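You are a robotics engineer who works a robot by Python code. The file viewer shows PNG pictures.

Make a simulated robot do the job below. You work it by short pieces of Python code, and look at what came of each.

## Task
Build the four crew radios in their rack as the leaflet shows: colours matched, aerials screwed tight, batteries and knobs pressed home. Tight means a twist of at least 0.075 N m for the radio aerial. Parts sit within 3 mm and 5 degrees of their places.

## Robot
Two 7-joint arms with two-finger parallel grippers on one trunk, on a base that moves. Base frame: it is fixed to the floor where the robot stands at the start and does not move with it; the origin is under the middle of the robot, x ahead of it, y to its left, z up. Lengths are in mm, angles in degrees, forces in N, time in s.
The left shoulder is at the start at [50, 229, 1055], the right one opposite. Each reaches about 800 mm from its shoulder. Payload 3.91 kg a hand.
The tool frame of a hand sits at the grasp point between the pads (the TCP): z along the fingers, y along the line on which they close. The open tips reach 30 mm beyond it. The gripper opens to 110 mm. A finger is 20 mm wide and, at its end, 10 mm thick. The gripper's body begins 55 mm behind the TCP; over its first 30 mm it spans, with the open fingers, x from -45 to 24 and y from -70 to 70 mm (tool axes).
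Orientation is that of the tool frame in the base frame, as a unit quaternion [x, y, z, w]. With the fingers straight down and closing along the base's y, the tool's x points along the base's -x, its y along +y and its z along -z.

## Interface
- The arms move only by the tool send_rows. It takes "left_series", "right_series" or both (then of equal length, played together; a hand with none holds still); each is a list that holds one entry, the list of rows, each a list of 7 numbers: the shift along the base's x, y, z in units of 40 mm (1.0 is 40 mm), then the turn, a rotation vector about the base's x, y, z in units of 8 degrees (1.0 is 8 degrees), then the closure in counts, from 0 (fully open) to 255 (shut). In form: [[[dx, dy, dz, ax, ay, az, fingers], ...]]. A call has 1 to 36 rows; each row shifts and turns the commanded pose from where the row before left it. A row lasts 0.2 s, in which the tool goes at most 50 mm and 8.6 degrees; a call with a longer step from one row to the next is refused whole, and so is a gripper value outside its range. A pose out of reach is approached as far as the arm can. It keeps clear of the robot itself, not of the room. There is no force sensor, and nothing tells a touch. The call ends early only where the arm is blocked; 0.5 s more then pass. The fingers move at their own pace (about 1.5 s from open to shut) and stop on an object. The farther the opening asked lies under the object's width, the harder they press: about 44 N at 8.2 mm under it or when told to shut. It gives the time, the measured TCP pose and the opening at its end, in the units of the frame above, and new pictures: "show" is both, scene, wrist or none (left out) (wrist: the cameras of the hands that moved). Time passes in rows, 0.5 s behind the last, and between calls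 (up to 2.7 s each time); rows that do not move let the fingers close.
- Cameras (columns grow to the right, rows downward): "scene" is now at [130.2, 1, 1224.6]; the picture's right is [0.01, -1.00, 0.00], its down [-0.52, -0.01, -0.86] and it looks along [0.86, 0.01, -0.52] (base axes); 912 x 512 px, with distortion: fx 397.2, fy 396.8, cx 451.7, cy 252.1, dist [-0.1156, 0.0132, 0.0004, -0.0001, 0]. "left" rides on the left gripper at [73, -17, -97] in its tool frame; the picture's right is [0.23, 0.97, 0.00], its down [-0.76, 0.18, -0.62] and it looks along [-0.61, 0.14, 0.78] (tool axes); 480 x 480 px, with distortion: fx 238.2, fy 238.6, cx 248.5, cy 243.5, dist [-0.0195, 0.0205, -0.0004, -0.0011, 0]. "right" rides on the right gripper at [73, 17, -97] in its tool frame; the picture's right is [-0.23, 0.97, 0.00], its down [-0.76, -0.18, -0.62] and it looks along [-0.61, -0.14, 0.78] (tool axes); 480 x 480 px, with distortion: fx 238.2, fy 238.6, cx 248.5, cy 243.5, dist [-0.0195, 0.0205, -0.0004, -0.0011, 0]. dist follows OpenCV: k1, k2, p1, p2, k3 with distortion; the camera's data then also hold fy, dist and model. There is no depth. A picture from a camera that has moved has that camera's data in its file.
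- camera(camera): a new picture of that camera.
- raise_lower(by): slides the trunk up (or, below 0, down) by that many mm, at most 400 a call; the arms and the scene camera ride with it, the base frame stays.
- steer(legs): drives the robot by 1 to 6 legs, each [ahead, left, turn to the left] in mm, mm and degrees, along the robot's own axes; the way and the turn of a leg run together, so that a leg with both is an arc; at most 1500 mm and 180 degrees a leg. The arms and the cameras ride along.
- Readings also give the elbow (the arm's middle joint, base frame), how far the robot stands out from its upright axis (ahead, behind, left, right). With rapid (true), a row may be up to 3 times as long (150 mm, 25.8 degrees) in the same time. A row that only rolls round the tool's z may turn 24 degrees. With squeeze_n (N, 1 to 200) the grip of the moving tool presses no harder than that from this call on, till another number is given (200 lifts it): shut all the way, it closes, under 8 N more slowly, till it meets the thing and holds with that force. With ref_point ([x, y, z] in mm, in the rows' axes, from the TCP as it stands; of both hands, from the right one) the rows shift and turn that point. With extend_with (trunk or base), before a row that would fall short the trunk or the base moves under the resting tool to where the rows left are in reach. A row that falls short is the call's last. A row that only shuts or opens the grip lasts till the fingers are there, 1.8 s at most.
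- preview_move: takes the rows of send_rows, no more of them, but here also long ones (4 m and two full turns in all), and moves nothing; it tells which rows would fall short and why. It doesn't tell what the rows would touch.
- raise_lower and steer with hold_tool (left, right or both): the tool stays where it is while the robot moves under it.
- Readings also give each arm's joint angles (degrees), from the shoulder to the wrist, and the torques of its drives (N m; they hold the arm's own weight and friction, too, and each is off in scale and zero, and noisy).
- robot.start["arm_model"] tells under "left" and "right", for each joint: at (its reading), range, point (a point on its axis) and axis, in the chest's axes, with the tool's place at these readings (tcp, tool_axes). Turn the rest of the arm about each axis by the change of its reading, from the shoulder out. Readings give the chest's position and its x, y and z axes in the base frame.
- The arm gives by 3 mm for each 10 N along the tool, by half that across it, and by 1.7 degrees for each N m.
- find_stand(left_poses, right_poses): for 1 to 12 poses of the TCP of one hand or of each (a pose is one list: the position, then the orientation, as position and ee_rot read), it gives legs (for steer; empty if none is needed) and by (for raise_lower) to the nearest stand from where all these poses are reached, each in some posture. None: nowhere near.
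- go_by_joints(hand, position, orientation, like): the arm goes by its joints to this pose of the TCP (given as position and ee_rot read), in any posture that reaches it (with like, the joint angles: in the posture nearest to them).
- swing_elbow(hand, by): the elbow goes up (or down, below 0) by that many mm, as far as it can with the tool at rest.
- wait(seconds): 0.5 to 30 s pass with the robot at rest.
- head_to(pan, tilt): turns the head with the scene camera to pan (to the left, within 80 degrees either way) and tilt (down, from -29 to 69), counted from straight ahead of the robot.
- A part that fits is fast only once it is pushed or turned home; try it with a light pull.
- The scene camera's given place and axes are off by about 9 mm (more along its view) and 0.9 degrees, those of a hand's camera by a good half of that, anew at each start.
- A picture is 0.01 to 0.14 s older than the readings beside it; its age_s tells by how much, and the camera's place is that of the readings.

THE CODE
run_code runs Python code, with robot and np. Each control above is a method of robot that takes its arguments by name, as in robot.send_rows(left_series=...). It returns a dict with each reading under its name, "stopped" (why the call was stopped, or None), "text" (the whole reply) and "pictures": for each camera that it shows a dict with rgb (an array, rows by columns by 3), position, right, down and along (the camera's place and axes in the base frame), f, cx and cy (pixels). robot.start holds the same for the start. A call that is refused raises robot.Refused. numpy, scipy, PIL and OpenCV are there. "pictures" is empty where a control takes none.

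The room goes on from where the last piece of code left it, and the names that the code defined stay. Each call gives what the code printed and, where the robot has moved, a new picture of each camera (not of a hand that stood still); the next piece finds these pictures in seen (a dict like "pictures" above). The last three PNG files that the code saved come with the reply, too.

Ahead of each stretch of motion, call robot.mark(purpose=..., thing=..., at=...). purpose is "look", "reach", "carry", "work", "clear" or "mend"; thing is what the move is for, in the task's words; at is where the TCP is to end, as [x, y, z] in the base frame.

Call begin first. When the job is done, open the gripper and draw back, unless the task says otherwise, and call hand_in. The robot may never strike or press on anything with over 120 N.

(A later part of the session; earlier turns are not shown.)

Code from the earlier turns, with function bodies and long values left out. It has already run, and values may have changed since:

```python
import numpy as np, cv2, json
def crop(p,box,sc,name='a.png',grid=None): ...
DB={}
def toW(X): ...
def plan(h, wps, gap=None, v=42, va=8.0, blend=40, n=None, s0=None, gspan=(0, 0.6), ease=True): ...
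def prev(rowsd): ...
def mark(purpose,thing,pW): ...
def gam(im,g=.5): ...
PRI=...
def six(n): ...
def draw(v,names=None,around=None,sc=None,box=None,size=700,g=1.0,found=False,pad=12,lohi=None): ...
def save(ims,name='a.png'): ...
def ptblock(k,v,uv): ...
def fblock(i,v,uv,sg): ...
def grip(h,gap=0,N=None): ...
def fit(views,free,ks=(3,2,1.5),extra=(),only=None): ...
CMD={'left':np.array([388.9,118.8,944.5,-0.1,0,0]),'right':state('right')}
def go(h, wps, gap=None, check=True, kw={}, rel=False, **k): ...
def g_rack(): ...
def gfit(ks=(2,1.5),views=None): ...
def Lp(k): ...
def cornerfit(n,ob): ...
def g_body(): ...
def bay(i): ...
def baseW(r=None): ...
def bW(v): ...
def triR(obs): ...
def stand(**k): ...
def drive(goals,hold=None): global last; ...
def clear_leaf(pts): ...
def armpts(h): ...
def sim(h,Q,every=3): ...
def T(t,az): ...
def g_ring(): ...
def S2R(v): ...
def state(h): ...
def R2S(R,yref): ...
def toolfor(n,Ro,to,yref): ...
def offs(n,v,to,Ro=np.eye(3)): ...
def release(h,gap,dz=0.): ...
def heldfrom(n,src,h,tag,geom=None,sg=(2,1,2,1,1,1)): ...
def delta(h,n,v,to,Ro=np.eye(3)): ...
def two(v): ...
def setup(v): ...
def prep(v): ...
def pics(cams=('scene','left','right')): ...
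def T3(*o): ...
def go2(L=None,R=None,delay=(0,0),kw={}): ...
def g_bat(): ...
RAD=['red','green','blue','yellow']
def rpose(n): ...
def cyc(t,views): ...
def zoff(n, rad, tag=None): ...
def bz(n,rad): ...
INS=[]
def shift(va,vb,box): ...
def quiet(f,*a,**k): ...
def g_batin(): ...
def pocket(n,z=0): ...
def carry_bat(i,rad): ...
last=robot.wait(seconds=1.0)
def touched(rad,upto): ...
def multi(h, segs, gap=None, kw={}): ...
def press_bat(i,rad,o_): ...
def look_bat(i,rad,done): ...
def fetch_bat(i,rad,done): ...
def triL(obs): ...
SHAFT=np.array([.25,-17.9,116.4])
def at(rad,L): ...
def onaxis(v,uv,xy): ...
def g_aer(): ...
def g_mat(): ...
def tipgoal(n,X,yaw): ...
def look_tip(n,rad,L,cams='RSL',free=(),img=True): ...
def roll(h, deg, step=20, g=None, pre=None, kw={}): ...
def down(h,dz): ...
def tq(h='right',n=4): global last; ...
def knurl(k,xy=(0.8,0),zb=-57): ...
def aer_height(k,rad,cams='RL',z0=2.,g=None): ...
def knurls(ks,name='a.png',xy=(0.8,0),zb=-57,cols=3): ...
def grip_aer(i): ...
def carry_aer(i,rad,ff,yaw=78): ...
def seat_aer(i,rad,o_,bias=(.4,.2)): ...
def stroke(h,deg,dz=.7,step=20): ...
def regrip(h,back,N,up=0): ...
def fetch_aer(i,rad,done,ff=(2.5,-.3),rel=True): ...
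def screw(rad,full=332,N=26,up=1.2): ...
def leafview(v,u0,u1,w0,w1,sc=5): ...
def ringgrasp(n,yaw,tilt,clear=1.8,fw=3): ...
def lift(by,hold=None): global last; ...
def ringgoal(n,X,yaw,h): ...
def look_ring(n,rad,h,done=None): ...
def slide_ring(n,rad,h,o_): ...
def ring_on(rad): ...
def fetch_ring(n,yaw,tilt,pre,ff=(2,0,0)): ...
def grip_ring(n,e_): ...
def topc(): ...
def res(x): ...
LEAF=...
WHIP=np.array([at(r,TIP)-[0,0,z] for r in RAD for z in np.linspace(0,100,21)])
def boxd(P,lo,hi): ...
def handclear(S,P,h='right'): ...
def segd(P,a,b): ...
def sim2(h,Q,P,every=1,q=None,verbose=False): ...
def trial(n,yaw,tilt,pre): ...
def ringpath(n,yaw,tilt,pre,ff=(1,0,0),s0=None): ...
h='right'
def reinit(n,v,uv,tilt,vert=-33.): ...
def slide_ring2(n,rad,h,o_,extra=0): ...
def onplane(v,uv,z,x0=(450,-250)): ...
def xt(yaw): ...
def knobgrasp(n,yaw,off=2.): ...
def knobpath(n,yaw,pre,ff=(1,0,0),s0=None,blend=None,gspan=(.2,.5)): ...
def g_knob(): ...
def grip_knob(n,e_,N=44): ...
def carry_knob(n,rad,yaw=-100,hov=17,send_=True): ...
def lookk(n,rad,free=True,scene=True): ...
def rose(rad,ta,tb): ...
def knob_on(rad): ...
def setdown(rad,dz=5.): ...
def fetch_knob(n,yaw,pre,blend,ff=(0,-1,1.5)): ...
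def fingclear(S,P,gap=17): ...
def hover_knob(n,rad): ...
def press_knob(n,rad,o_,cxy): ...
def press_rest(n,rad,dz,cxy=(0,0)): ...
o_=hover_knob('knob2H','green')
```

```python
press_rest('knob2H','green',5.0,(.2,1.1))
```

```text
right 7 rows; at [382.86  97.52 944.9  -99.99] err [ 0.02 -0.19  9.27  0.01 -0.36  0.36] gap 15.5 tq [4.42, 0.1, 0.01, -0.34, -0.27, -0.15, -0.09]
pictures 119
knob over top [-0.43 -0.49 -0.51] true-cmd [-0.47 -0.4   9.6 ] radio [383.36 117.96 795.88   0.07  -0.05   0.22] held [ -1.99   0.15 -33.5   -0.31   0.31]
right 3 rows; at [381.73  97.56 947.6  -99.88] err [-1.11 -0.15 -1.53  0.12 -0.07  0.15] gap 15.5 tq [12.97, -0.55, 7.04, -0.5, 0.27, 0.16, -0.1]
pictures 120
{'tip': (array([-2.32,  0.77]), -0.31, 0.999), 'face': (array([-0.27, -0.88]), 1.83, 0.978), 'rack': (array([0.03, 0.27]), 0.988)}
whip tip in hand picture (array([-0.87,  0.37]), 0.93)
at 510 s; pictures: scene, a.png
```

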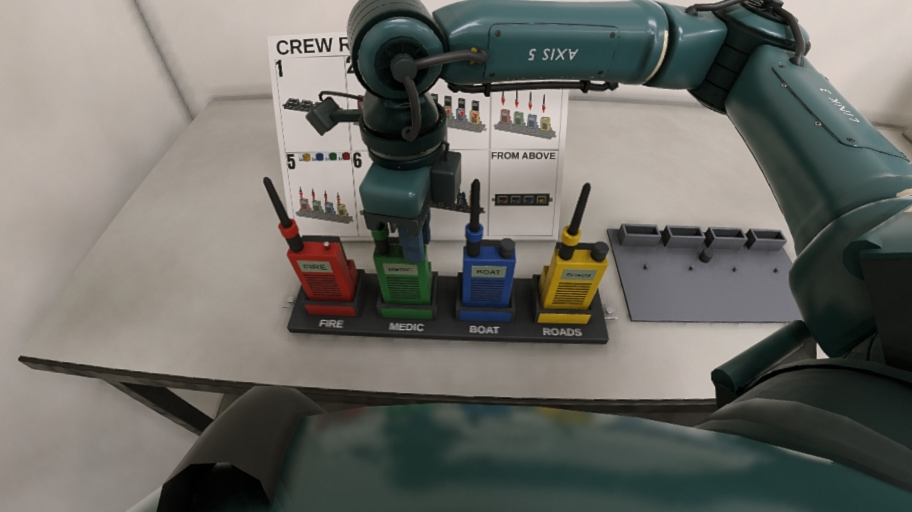

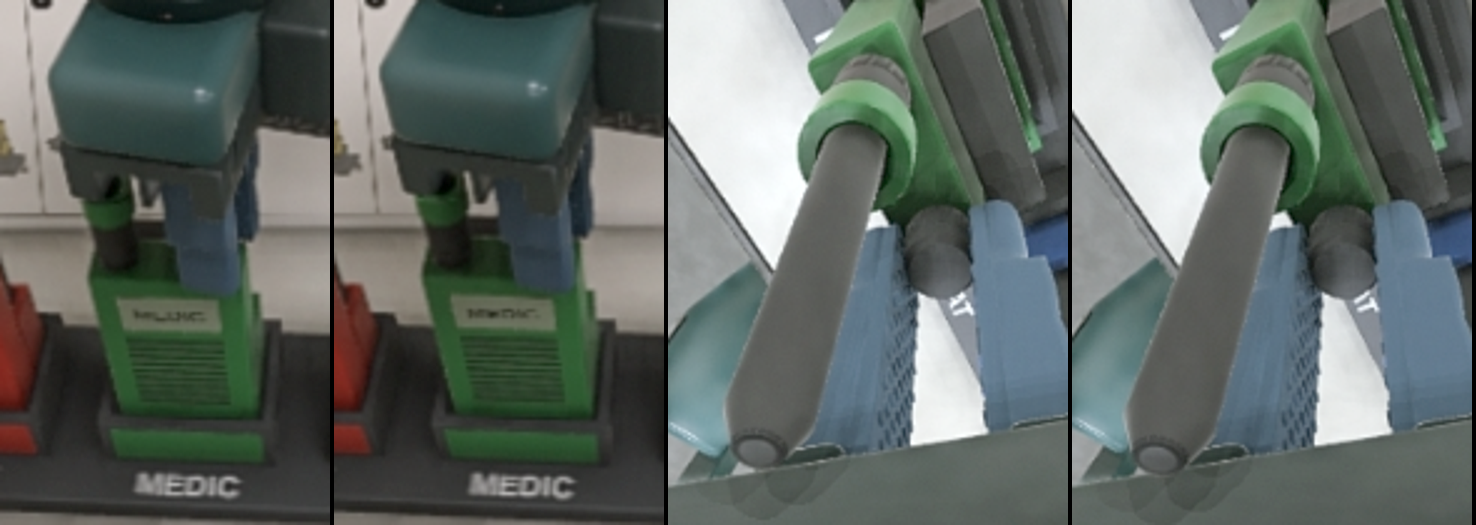

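```python
setdown('green',4.)
c=CMD[h].copy()
pre=[(c[0],c[1],992,-100,0,0),(457,c[1]-4,998,-100,0,0),(460,-150,995,-142,0,0),(484,-305,925,-178,0,0)]; bl=[18,28,60,40,20]
G_,rows,Q=knobpath('knob3',-182,pre,blend=bl)
QQ=np.array([a+(b-a)*u for a,b in zip(Q[:-1],Q[1:]) for u in (0,.25,.5,.75)])
print('fingers to whips',min(fingclear(s,WHIP,32) for s in QQ),min(handclear(s,WHIP) for s in QQ),min(handclear(s,LEAF) for s in QQ)); print(Q[:,:4].round())
assert min(fingclear(s,WHIP,32) for s in QQ)>14 and min(handclear(s,LEAF) for s in QQ)>40
e_=fetch_knob('knob3',-182,pre,bl,ff=(.8,0,.5))
```

```text
set down [-1.32 -0.22 -1.13  0.12 -0.07  0.15] [10.88, -0.12, 5.77, -0.56, -0.02, -0.22, -0.11]
fingers to whips 20.1610063473764 14.548700571203142 109.68453545419288
[[ 383.   98.  945. -100.]
 [ 383.   98.  958. -100.]
 [ 385.   98.  984. -100.]
 [ 419.   96.  995. -100.]
 [ 453.   83.  998. -102.]
 [ 458.   46.  997. -108.]
 [ 458.    9.  997. -115.]
 [ 459.  -29.  996. -121.]
 [ 459.  -67.  996. -128.]
 [ 460. -104.  995. -134.]
 [ 461. -142.  991. -141.]
 [ 465. -178.  981. -149.]
 [ 470. -212.  967. -156.]
 [ 475. -246.  951. -164.]
 [ 480. -280.  936. -172.]
 [ 486. -310.  914. -179.]
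 [ 489. -325.  880. -182.]
 [ 490. -326.  853. -182.]
 [ 490. -326.  840. -182.]
 [ 490. -326.  835. -182.]
 [ 490. -326.  830. -182.]
 [ 490. -326.  825. -182.]
 [ 490. -326.  819. -182.]]
clearances [ 15.  68. 120. 158.   0.]
pictures 121
[ 1.61  1.67 -0.5   0.01  0.17  0.19] 31.5 [ 239.34 -454.02 1116.6 ]
off grasp by [ 1.59  0.59 -1.51]
red [383.78 218.13 796.07  -0.01   0.21  -0.08] 
green [383.27 117.96 796.05   0.02   0.01  -0.09] [  0.24 -18.02 116.08]
blue [384.29  18.61 796.18  -0.18   0.05  -0.11] [  0.2  -18.08 116.17]
yellow [383.12 -82.35 795.96  -0.01   0.34  -0.44] [  0.24 -18.05 116.45]
at 516 s; pictures: scene, right, a.png
```

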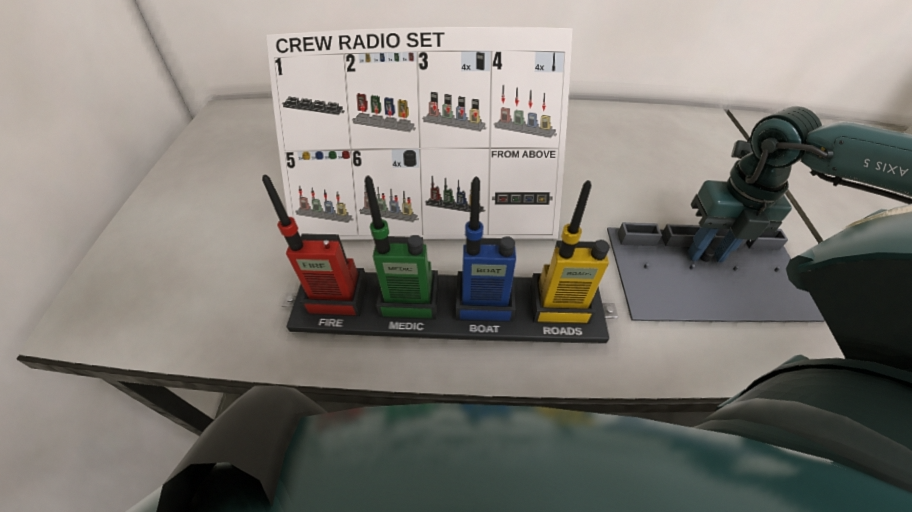

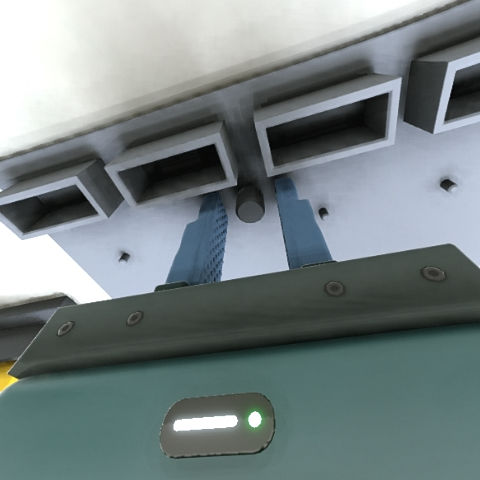

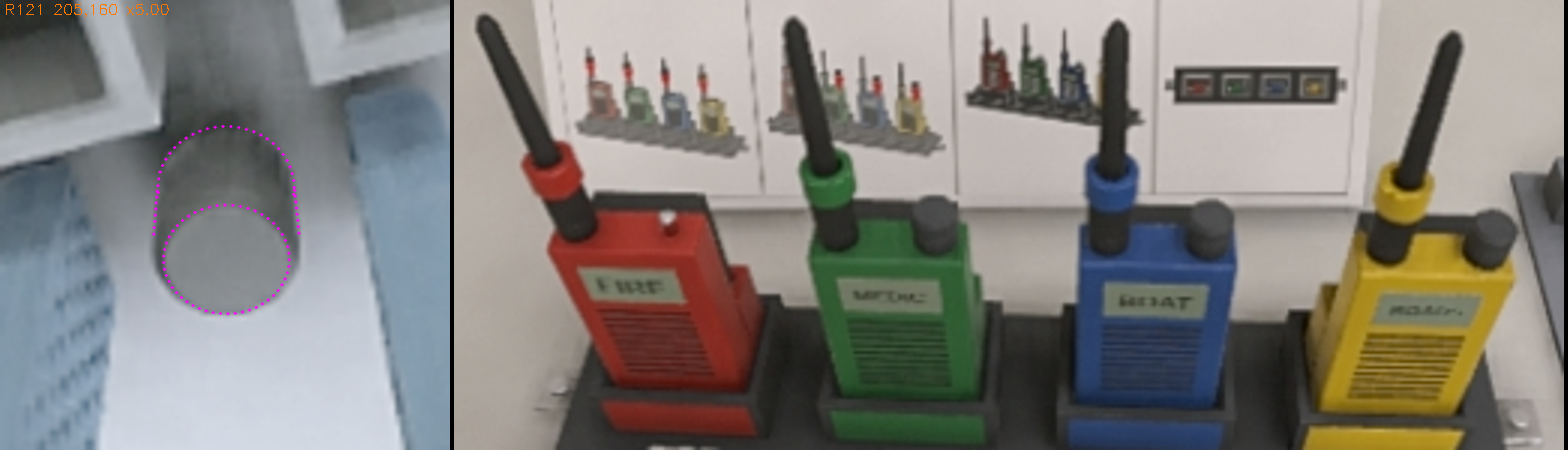

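```python
grip_knob('knob3',np.array([1.6,0,-1.3]))
c=CMD[h].copy(); tg=tipgoal('knob3H',at('red',SHAFT)+[0,0,13.5],-100)
wps=[(c[0],c[1],c[2]+75,c[3],0,0),(460,-170,995,-135,0,0),(454,tg[1]+2,995,-100,0,0),(tg[0],tg[1],tg[2]+26,-100,0,0),tuple(tg)]; bl=[35,60,28,12]
rows,Q=plan(h,wps,s0=c,blend=bl,v=38); QQ=np.array([a+(b-a)*u for a,b in zip(Q[:-1],Q[1:]) for u in (0,.25,.5,.75)])
print(prev({h:rows})[0][:100],sim2(h,Q,WHIP)[0],sim2(h,Q,LEAF)[0],min(fingclear(s,WHIP) for s in QQ)); print(Q[:,:4].round())
```

```text
pictures 122
gap 15.9 held [  -1.44    0.29  -35.1    -0.19    0.07 -178.03] moved [-0.78  0.02] true-cmd [ 0.48  0.41 -1.5 ]
every row is in reach [ 13.  70. 110. 101.   0.] [114. 208. 226. 226.   0.] 16.922569182540474
[[ 488. -326.  821. -182.]
 [ 488. -326.  833. -182.]
 [ 488. -326.  859. -182.]
 [ 486. -317.  894. -179.]
 [ 482. -293.  917. -172.]
 [ 478. -268.  933. -165.]
 [ 473. -243.  949. -157.]
 [ 469. -217.  965. -149.]
 [ 464. -188.  980. -142.]
 [ 461. -154.  990. -135.]
 [ 459. -118.  995. -130.]
 [ 459.  -82.  995. -127.]
 [ 458.  -45.  995. -123.]
 [ 457.   -9.  995. -120.]
 [ 457.   27.  995. -116.]
 [ 456.   63.  995. -113.]
 [ 456.  100.  995. -110.]
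 [ 455.  136.  995. -106.]
 [ 454.  172.  995. -103.]
 [ 436.  199.  993. -100.]
 [ 400.  199.  989. -100.]
 [ 384.  199.  973. -100.]
 [ 384.  199.  961. -100.]]
at 517 s; pictures: scene, right, a.png
```

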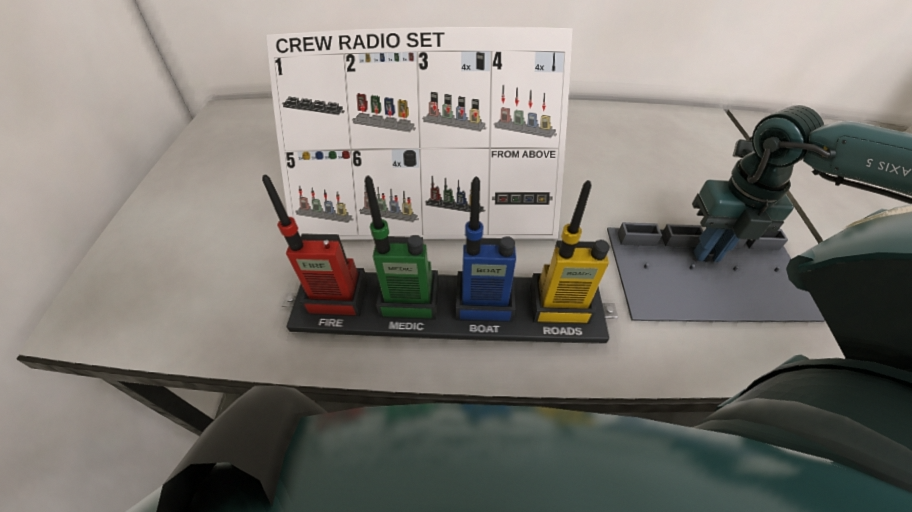

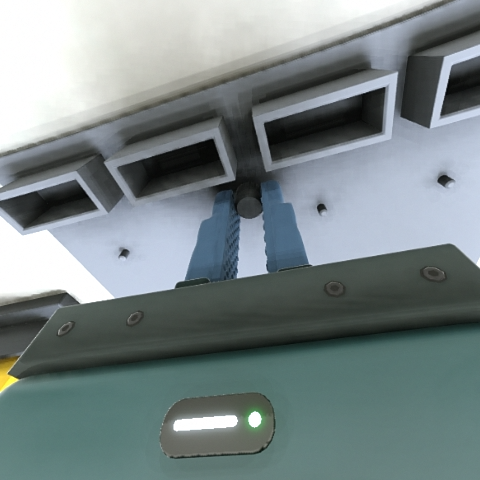

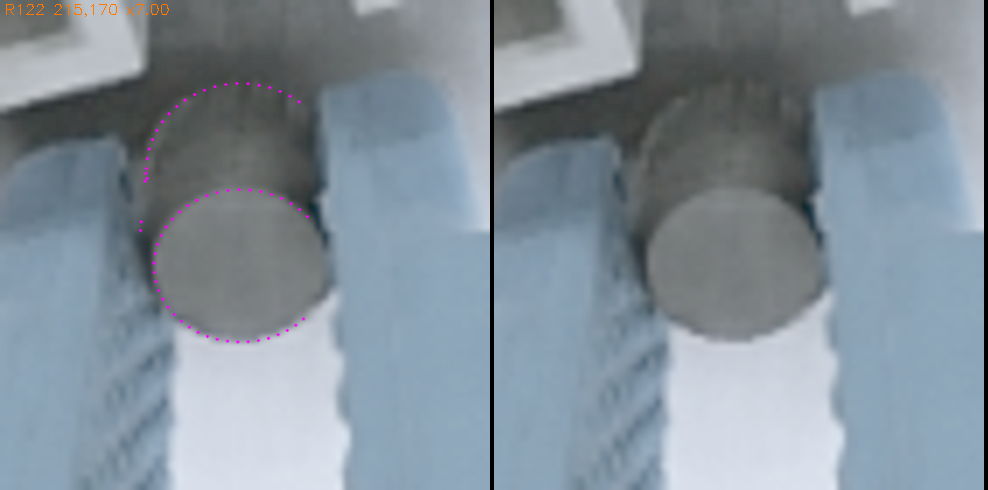

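```python
wps[-1]=tuple(tg+[0,0,.5,0,0,0])
mark('carry','knob',tg); go(h,wps,blend=bl,v=38); print(toW(last['right_elbow'])); o_=hover_knob('knob3H','red')
```

```text
right 22 rows; at [384.68 200.05 959.5  -99.88   0.04   0.11] err [ 0.78  1.17 -2.07  0.12  0.04  0.11] gap 15.9 q [91.8, 16.8, -85.4, 96.5, -87.8, 94.9, 25.2] tq [13.42, 0.25, 6.45, -0.21, -0.12, -0.08, -0.05]
[ 441.57  -96.66 1125.  ]
pictures 123
offset [ 0.08  1.16 12.74] true-cmd [-0.21  0.91 -1.38] radio [383.96 218.12 796.22   0.01   0.1   -0.16] held [ -1.64   0.41 -34.84  -0.25   0.57]
at 522 s; pictures: scene, right, a.png
```

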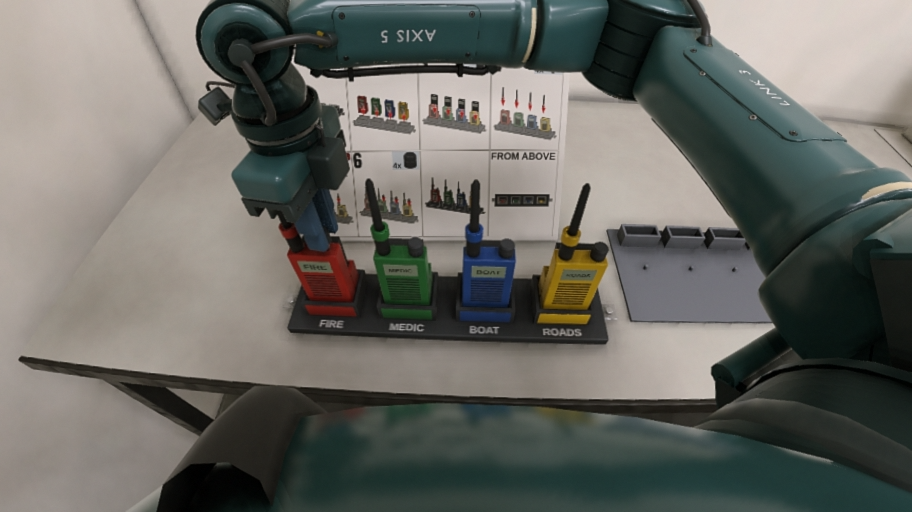

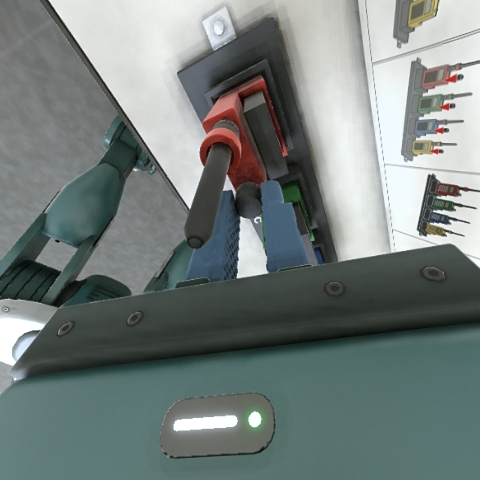

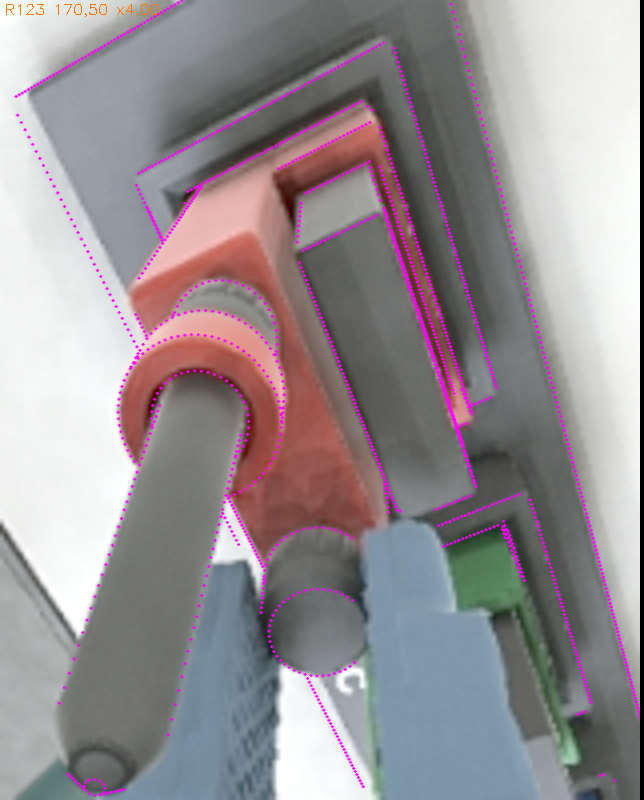

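```python
mark('work','knob',CMD[h]-[0,0,o_[2],0,0,0])
multi(h,[((-.1,-1.1,-(o_[2]-9)),1.6)]); o=lookk('knob3H','red')
```

```text
right 3 rows; at [384.91 198.48 955.7  -99.88] err [ 1.11  0.7  -2.14  0.12  0.04  0.11] gap 15.9 tq [13.43, 0.48, 6.36, -0.54, -0.05, -0.04, -0.04]
pictures 124
knob over top [ 0.88 -0.32  8.41] true-cmd [ 0.74  0.6  -1.96] radio [384.06 218.15 796.1    0.04   0.05  -0.05] held [ -1.57   0.4  -34.98  -0.18   0.46]
at 523 s; pictures: scene, right
```

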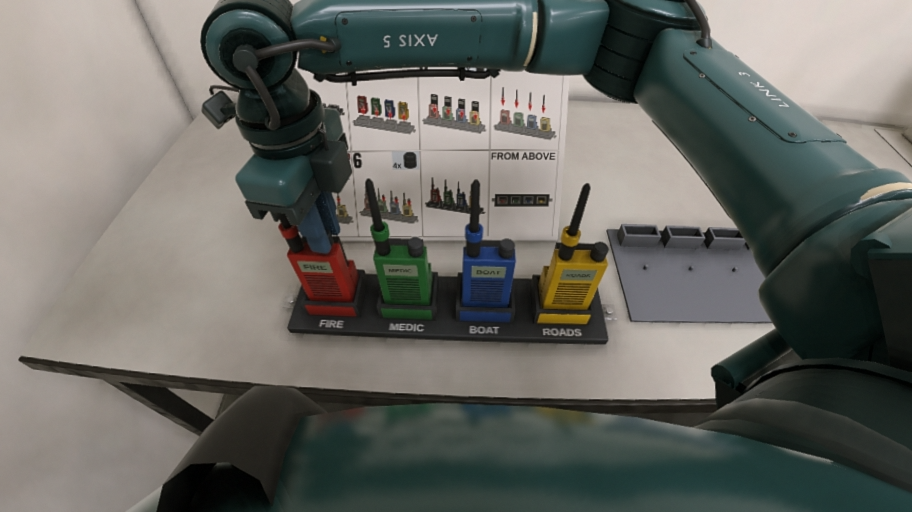

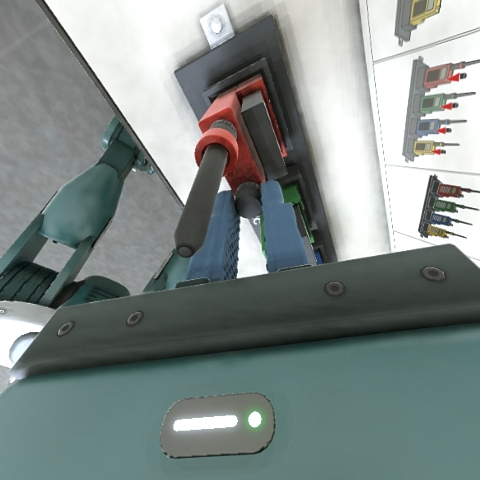

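```python
e_=multi(h,[((-.8,.1,-.7),1.2),((-.8,.1,-4.7),2)]); o=lookk('knob3H','red')
```

```text
right 4 rows; at [383.34 198.11 952.5  -99.88] err [ 0.34  0.23 -0.64  0.12  0.04  0.11] gap 15.9 tq [13.1, -0.16, 6.51, -0.7, 0.03, -0.02, -0.11]
pictures 125
knob over top [-0.65 -0.55  5.69] true-cmd [-0.77  0.4  -0.35] radio [383.7  217.77 795.65  -0.2   -0.19   0.16] held [ -1.55   0.4  -34.98  -0.26   0.39]
at 524 s; pictures: scene, right
```

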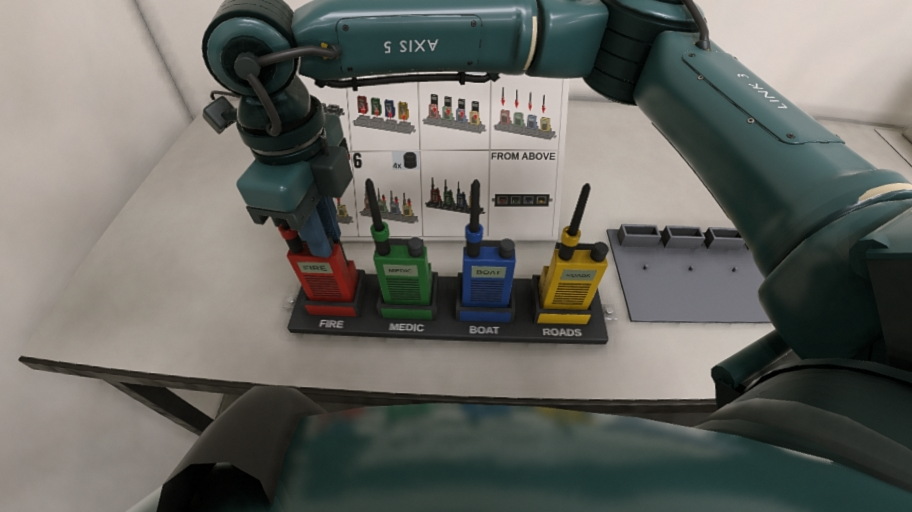

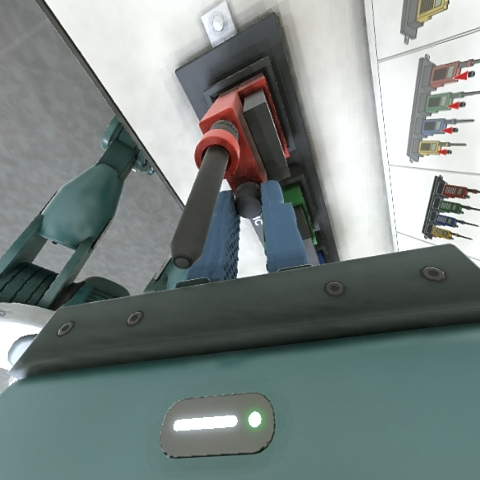

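```python
press_rest('knob3H','red',5.2,(.6,.3))
```

```text
right 7 rows; at [383.71 198.59 947.3  -99.88] err [ 0.11  0.42  8.86  0.12 -0.36  0.36] gap 15.9 tq [5.88, -0.04, 0.33, -0.65, -0.15, -0.25, -0.07]
pictures 126
knob over top [-0.13 -0.33 -0.22] true-cmd [-0.5  -0.16  8.76] radio [383.73 217.96 796.09  -0.03  -0.01  -0.18] held [ -1.6    0.18 -34.93  -0.4    0.17]
right 3 rows; at [383.04 197.7  949.3  -99.88] err [-0.55 -0.48 -2.64  0.12 -0.11  0.04] gap 15.9 tq [14.81, 0.25, 7.4, -0.77, 0.13, 0.36, -0.06]
pictures 127
{'tip': (array([-0.14, -1.81]), 1.91, 0.995), 'face': (array([-0.32, -0.71]), 1.46, 0.983), 'rack': (array([-0.01,  0.13]), 0.994)}
whip tip in hand picture (array([ 0.48, -0.62]), 0.914)
at 527 s; pictures: scene, a.png
```

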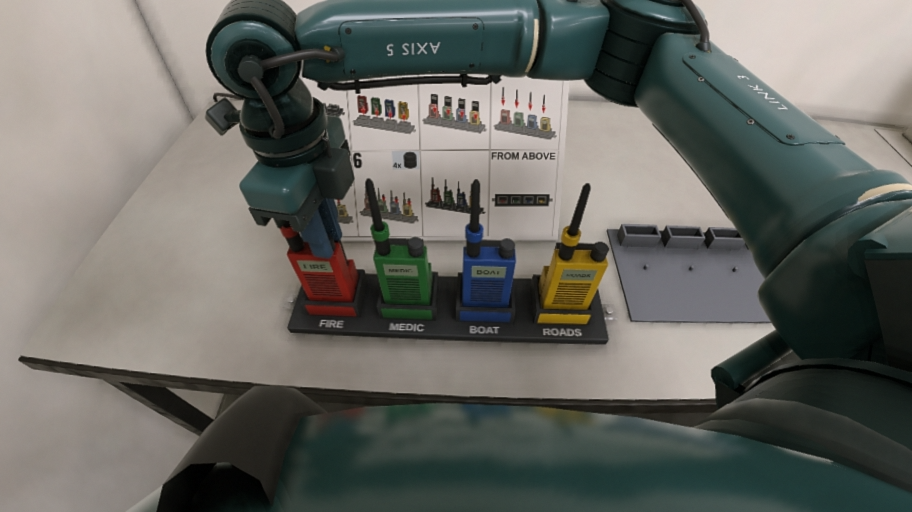

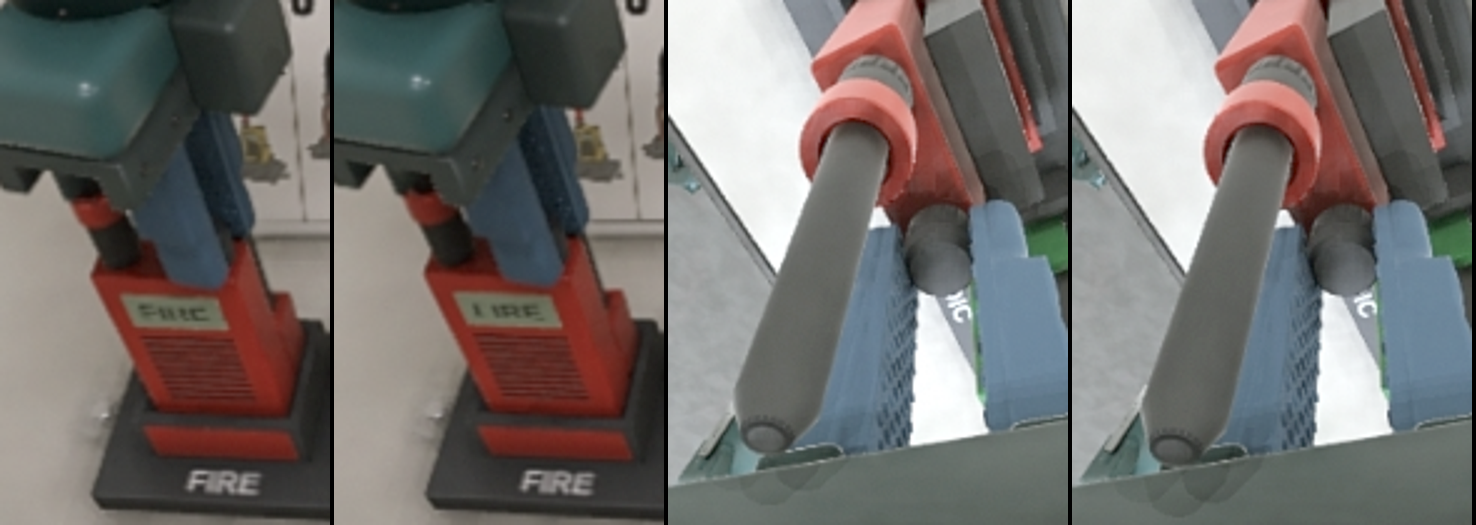

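```python
setdown('red',4.)
c=CMD[h].copy()
wps=[(c[0],c[1],1092,-100,-4,0),(385,-100,1090,-100,-12,0),(350,-260,1060,-100,-15,0)]
rows,Q=plan(h,wps,s0=c,blend=[28,60],gap=100,gspan=(.45,1)); QQ=np.array([a+(b-a)*u for a,b in zip(Q[:-1],Q[1:]) for u in (0,.25,.5,.75)])
tx=prev({h:rows})[0]; r_=sim2(h,Q,WHIP)[0]; fc=min(fingclear(s,WHIP,32) for s in QQ); print(tx[:200],r_,fc); print(Q.round()[:8])
if 'every row' in tx and fc>13 and r_[0]>10:
    mark('clear','knob',wps[-1]); go(h,wps,blend=[28,60],gap=100,gspan=(.45,1))
```

```text
set down [ 0.19  0.63 -1.84  0.12 -0.07  0.15] [13.4, -0.22, 5.94, -0.72, -0.03, 0.29, -0.07]
every row is in reach [ 14.  71. 123. 114.   0.] 23.28220107922566
[[ 384.  198.  948. -100.    0.    0.]
 [ 384.  198.  961. -100.   -0.    0.]
 [ 384.  198.  989. -100.   -1.    0.]
 [ 384.  198. 1029. -100.   -2.    0.]
 [ 384.  198. 1069. -100.   -3.    0.]
 [ 384.  171. 1092. -100.   -5.    0.]
 [ 384.  132. 1092. -100.   -6.    0.]
 [ 384.   92. 1091. -100.   -7.    0.]]
right 17 rows; at [ 349.4  -256.86 1058.8   -99.77  -15.2    -0.1 ] err [-0.6   3.14 -1.2   0.23 -0.2  -0.1 ] gap 99.8 q [98.2, 120.3, -64.0, 133.1, -59.5, 104.4, -34.6] tq [0.13, -1.95, 4.77, -1.83, 0.18, -0.09, -0.06]
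at 532 s; pictures: scene, right
```

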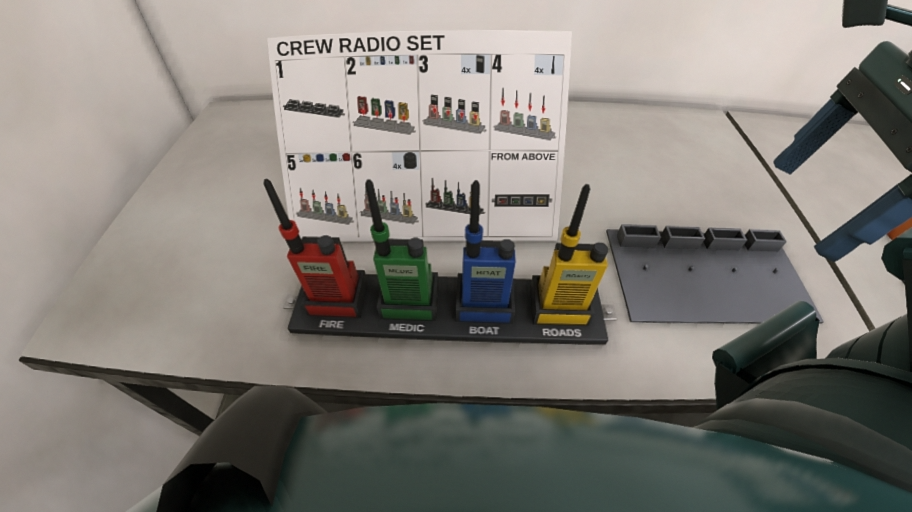

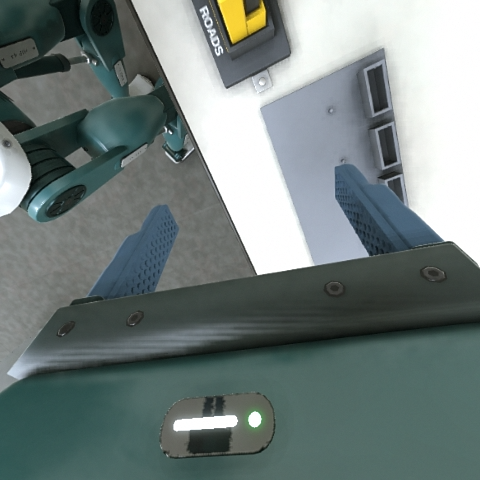

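```python
t=pics(('scene','left','right')); ns=['rack']+RAD+INS
for r in RAD: touched(r,t)
before={n:six(n).copy() for n in INS}
for n in INS:
    if n[:3] in('rg_','kn_'): PRI[n+'.z']=(before[n][2],2.5)
for r in RAD: PRI[r+'.z']=(796.1,2.); 
quiet(fit,{f'S{t}':ns,f'L{t}':ns,f'R{t}':ns+['mat']},RAD+[n for n in INS if n[:3] in('rg_','kn_')],ks=(2.5,1.5,1.2))
for r in RAD:
    print(r,'off bay centre',(six(r)[:2]-bay(r)[:2]).round(1),'z',six(r)[2].round(1),'angles',six(r)[3:].round(1),'| ring',six('rg_'+r)[:3].round(1),'knob',six('kn_'+r)[:3].round(1),'aerial',six('ae_'+r)[:3].round(1),'battery',six('in_'+r)[:3].round(1))
save([draw(f'S{t}',box=(250,165,630,350),size=1520,g=.8)],'a.png')
save([gam(crop(DB[f'S{t}'],(250,165,630,350),4,None),.8)],'b.png')
save([gam(crop(DB['R123'],(400,0,480,250),3,None).rotate(90,expand=True) if hasattr(crop(DB['R123'],(400,0,480,250),3,None),'rotate') else crop(DB['R123'],(400,0,480,250),3,None),.9),gam(crop(DB[f'L{t}'],(320,150,480,420),3,None),.8)],'c.png')
```

```text
pictures 128
red off bay centre [-0.7 -0.6] z 796.0 angles [ 0.   0.2 -0.2] | ring [  0.4  17.8 142.5] knob [  0.5 -18.  116.4] aerial [  0.2  17.9 116.5] battery [21.   0.2  3.7]
green off bay centre [-0.8 -0.8] z 796.1 angles [-0.1  0.1 -0.2] | ring [  0.3  17.5 142.7] knob [  0.3 -18.  116.4] aerial [  0.2  17.9 116.5] battery [20.9  0.1  3.5]
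blue off bay centre [0.4 0.2] z 796.3 angles [-0.2  0.1 -0.3] | ring [  0.3  17.8 143.4] knob [  0.2 -18.1 116.3] aerial [  0.2  17.9 116.5] battery [20.8  0.1  3.8]
yellow off bay centre [ 0.6 -1. ] z 795.1 angles [-0.1  0.1 -0.8] | ring [  0.4  18.3 142.8] knob [  0.2 -18.  116.8] aerial [  0.2  17.9 116.5] battery [20.8  0.1  3.6]
at 532 s; pictures: a.png, b.png, c.png
```

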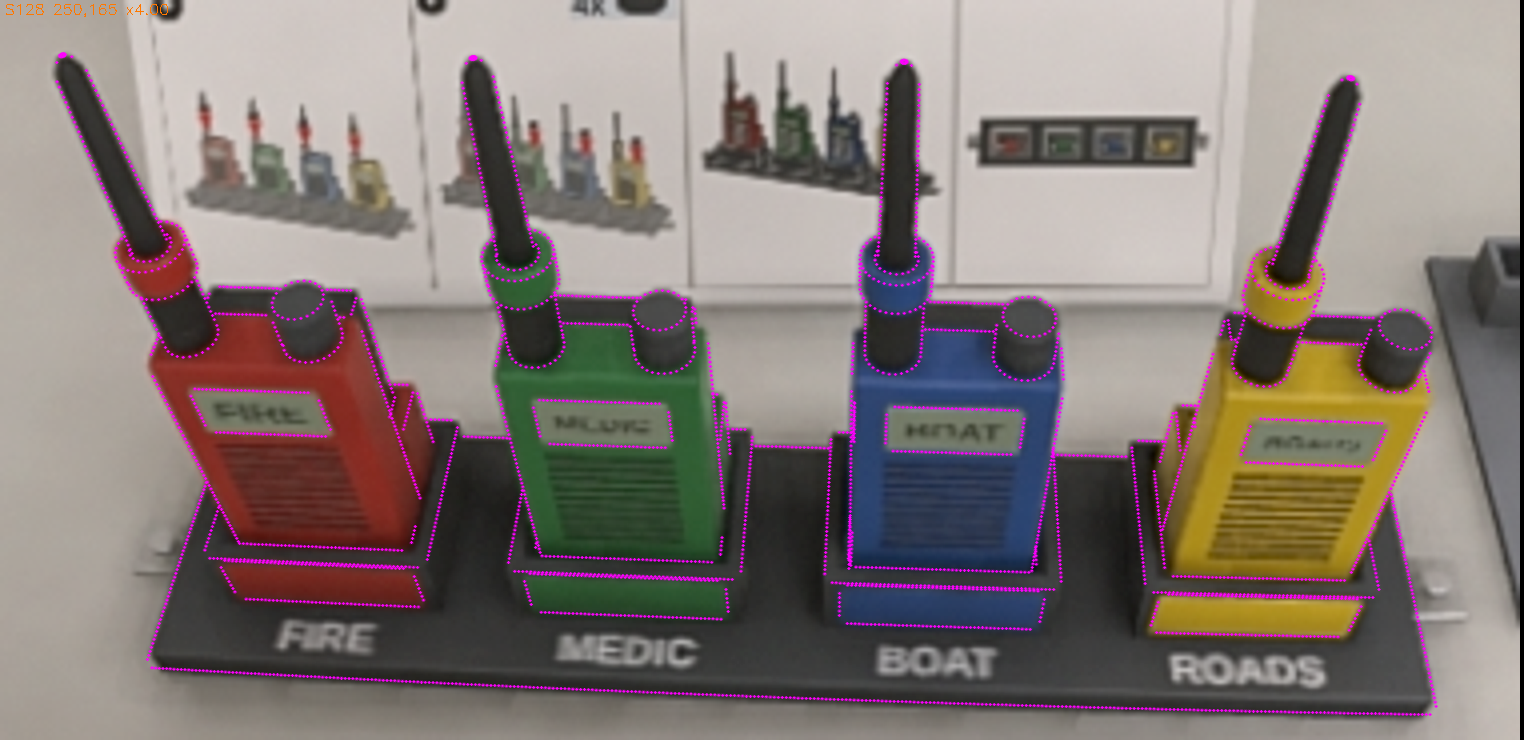

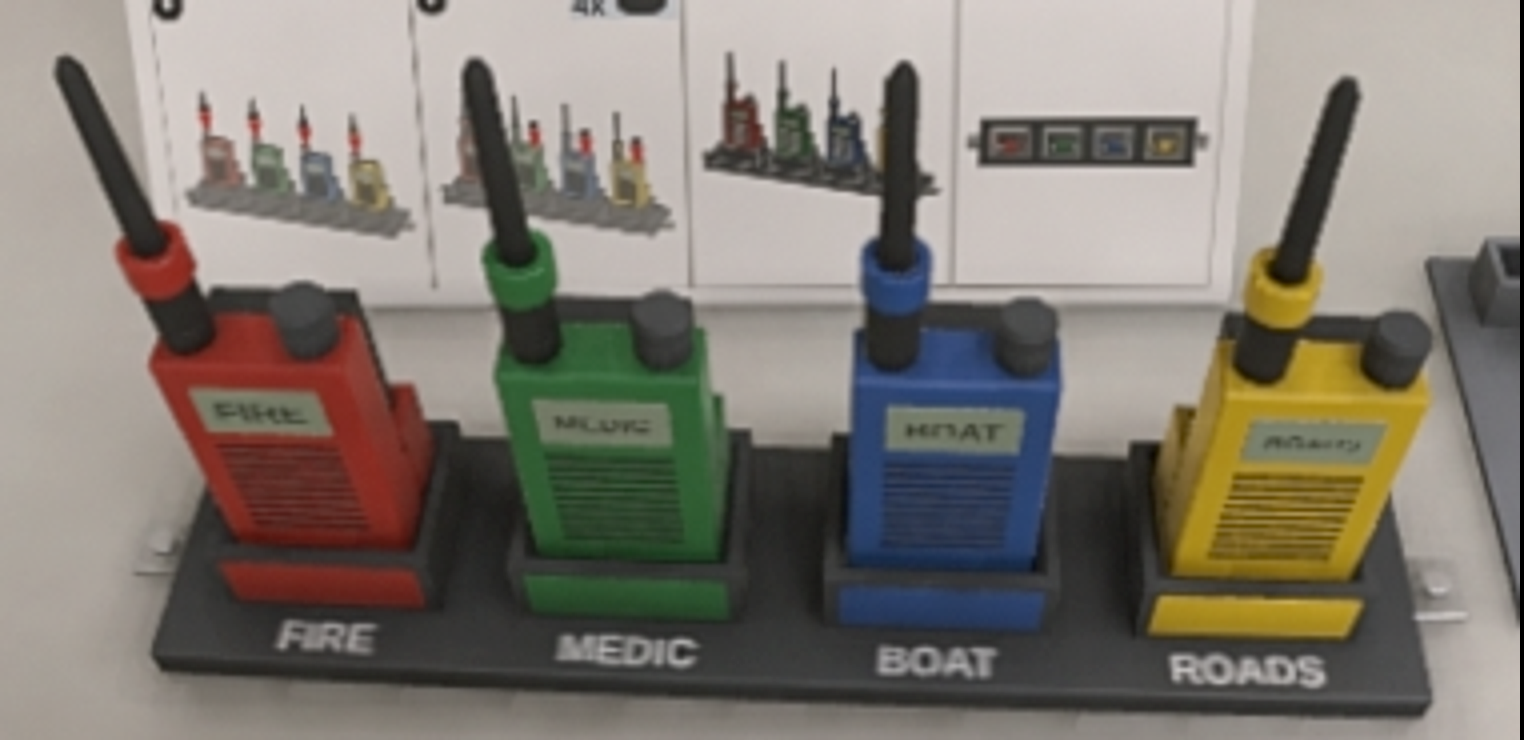

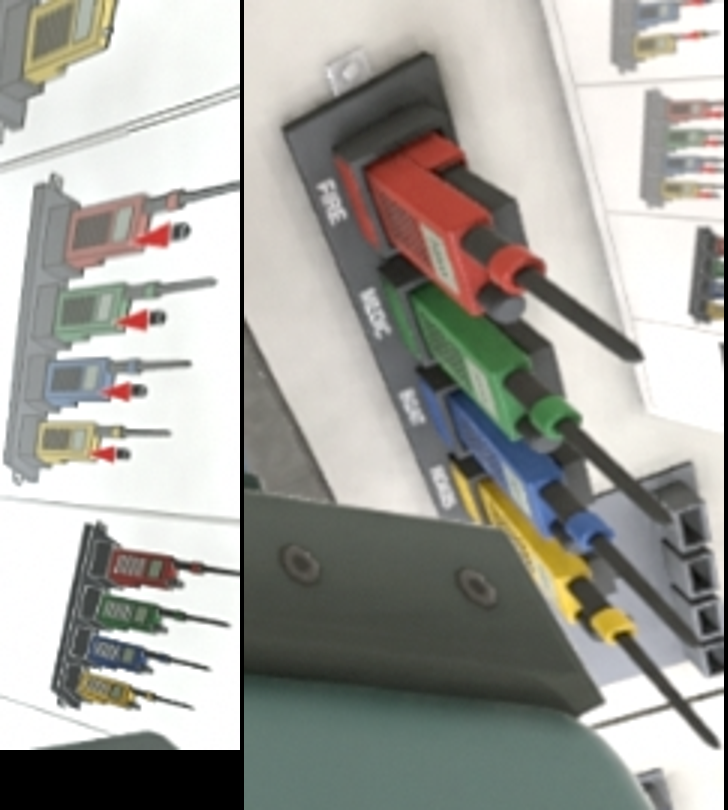

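Request:
hand_in()

```text
Handed in.
```

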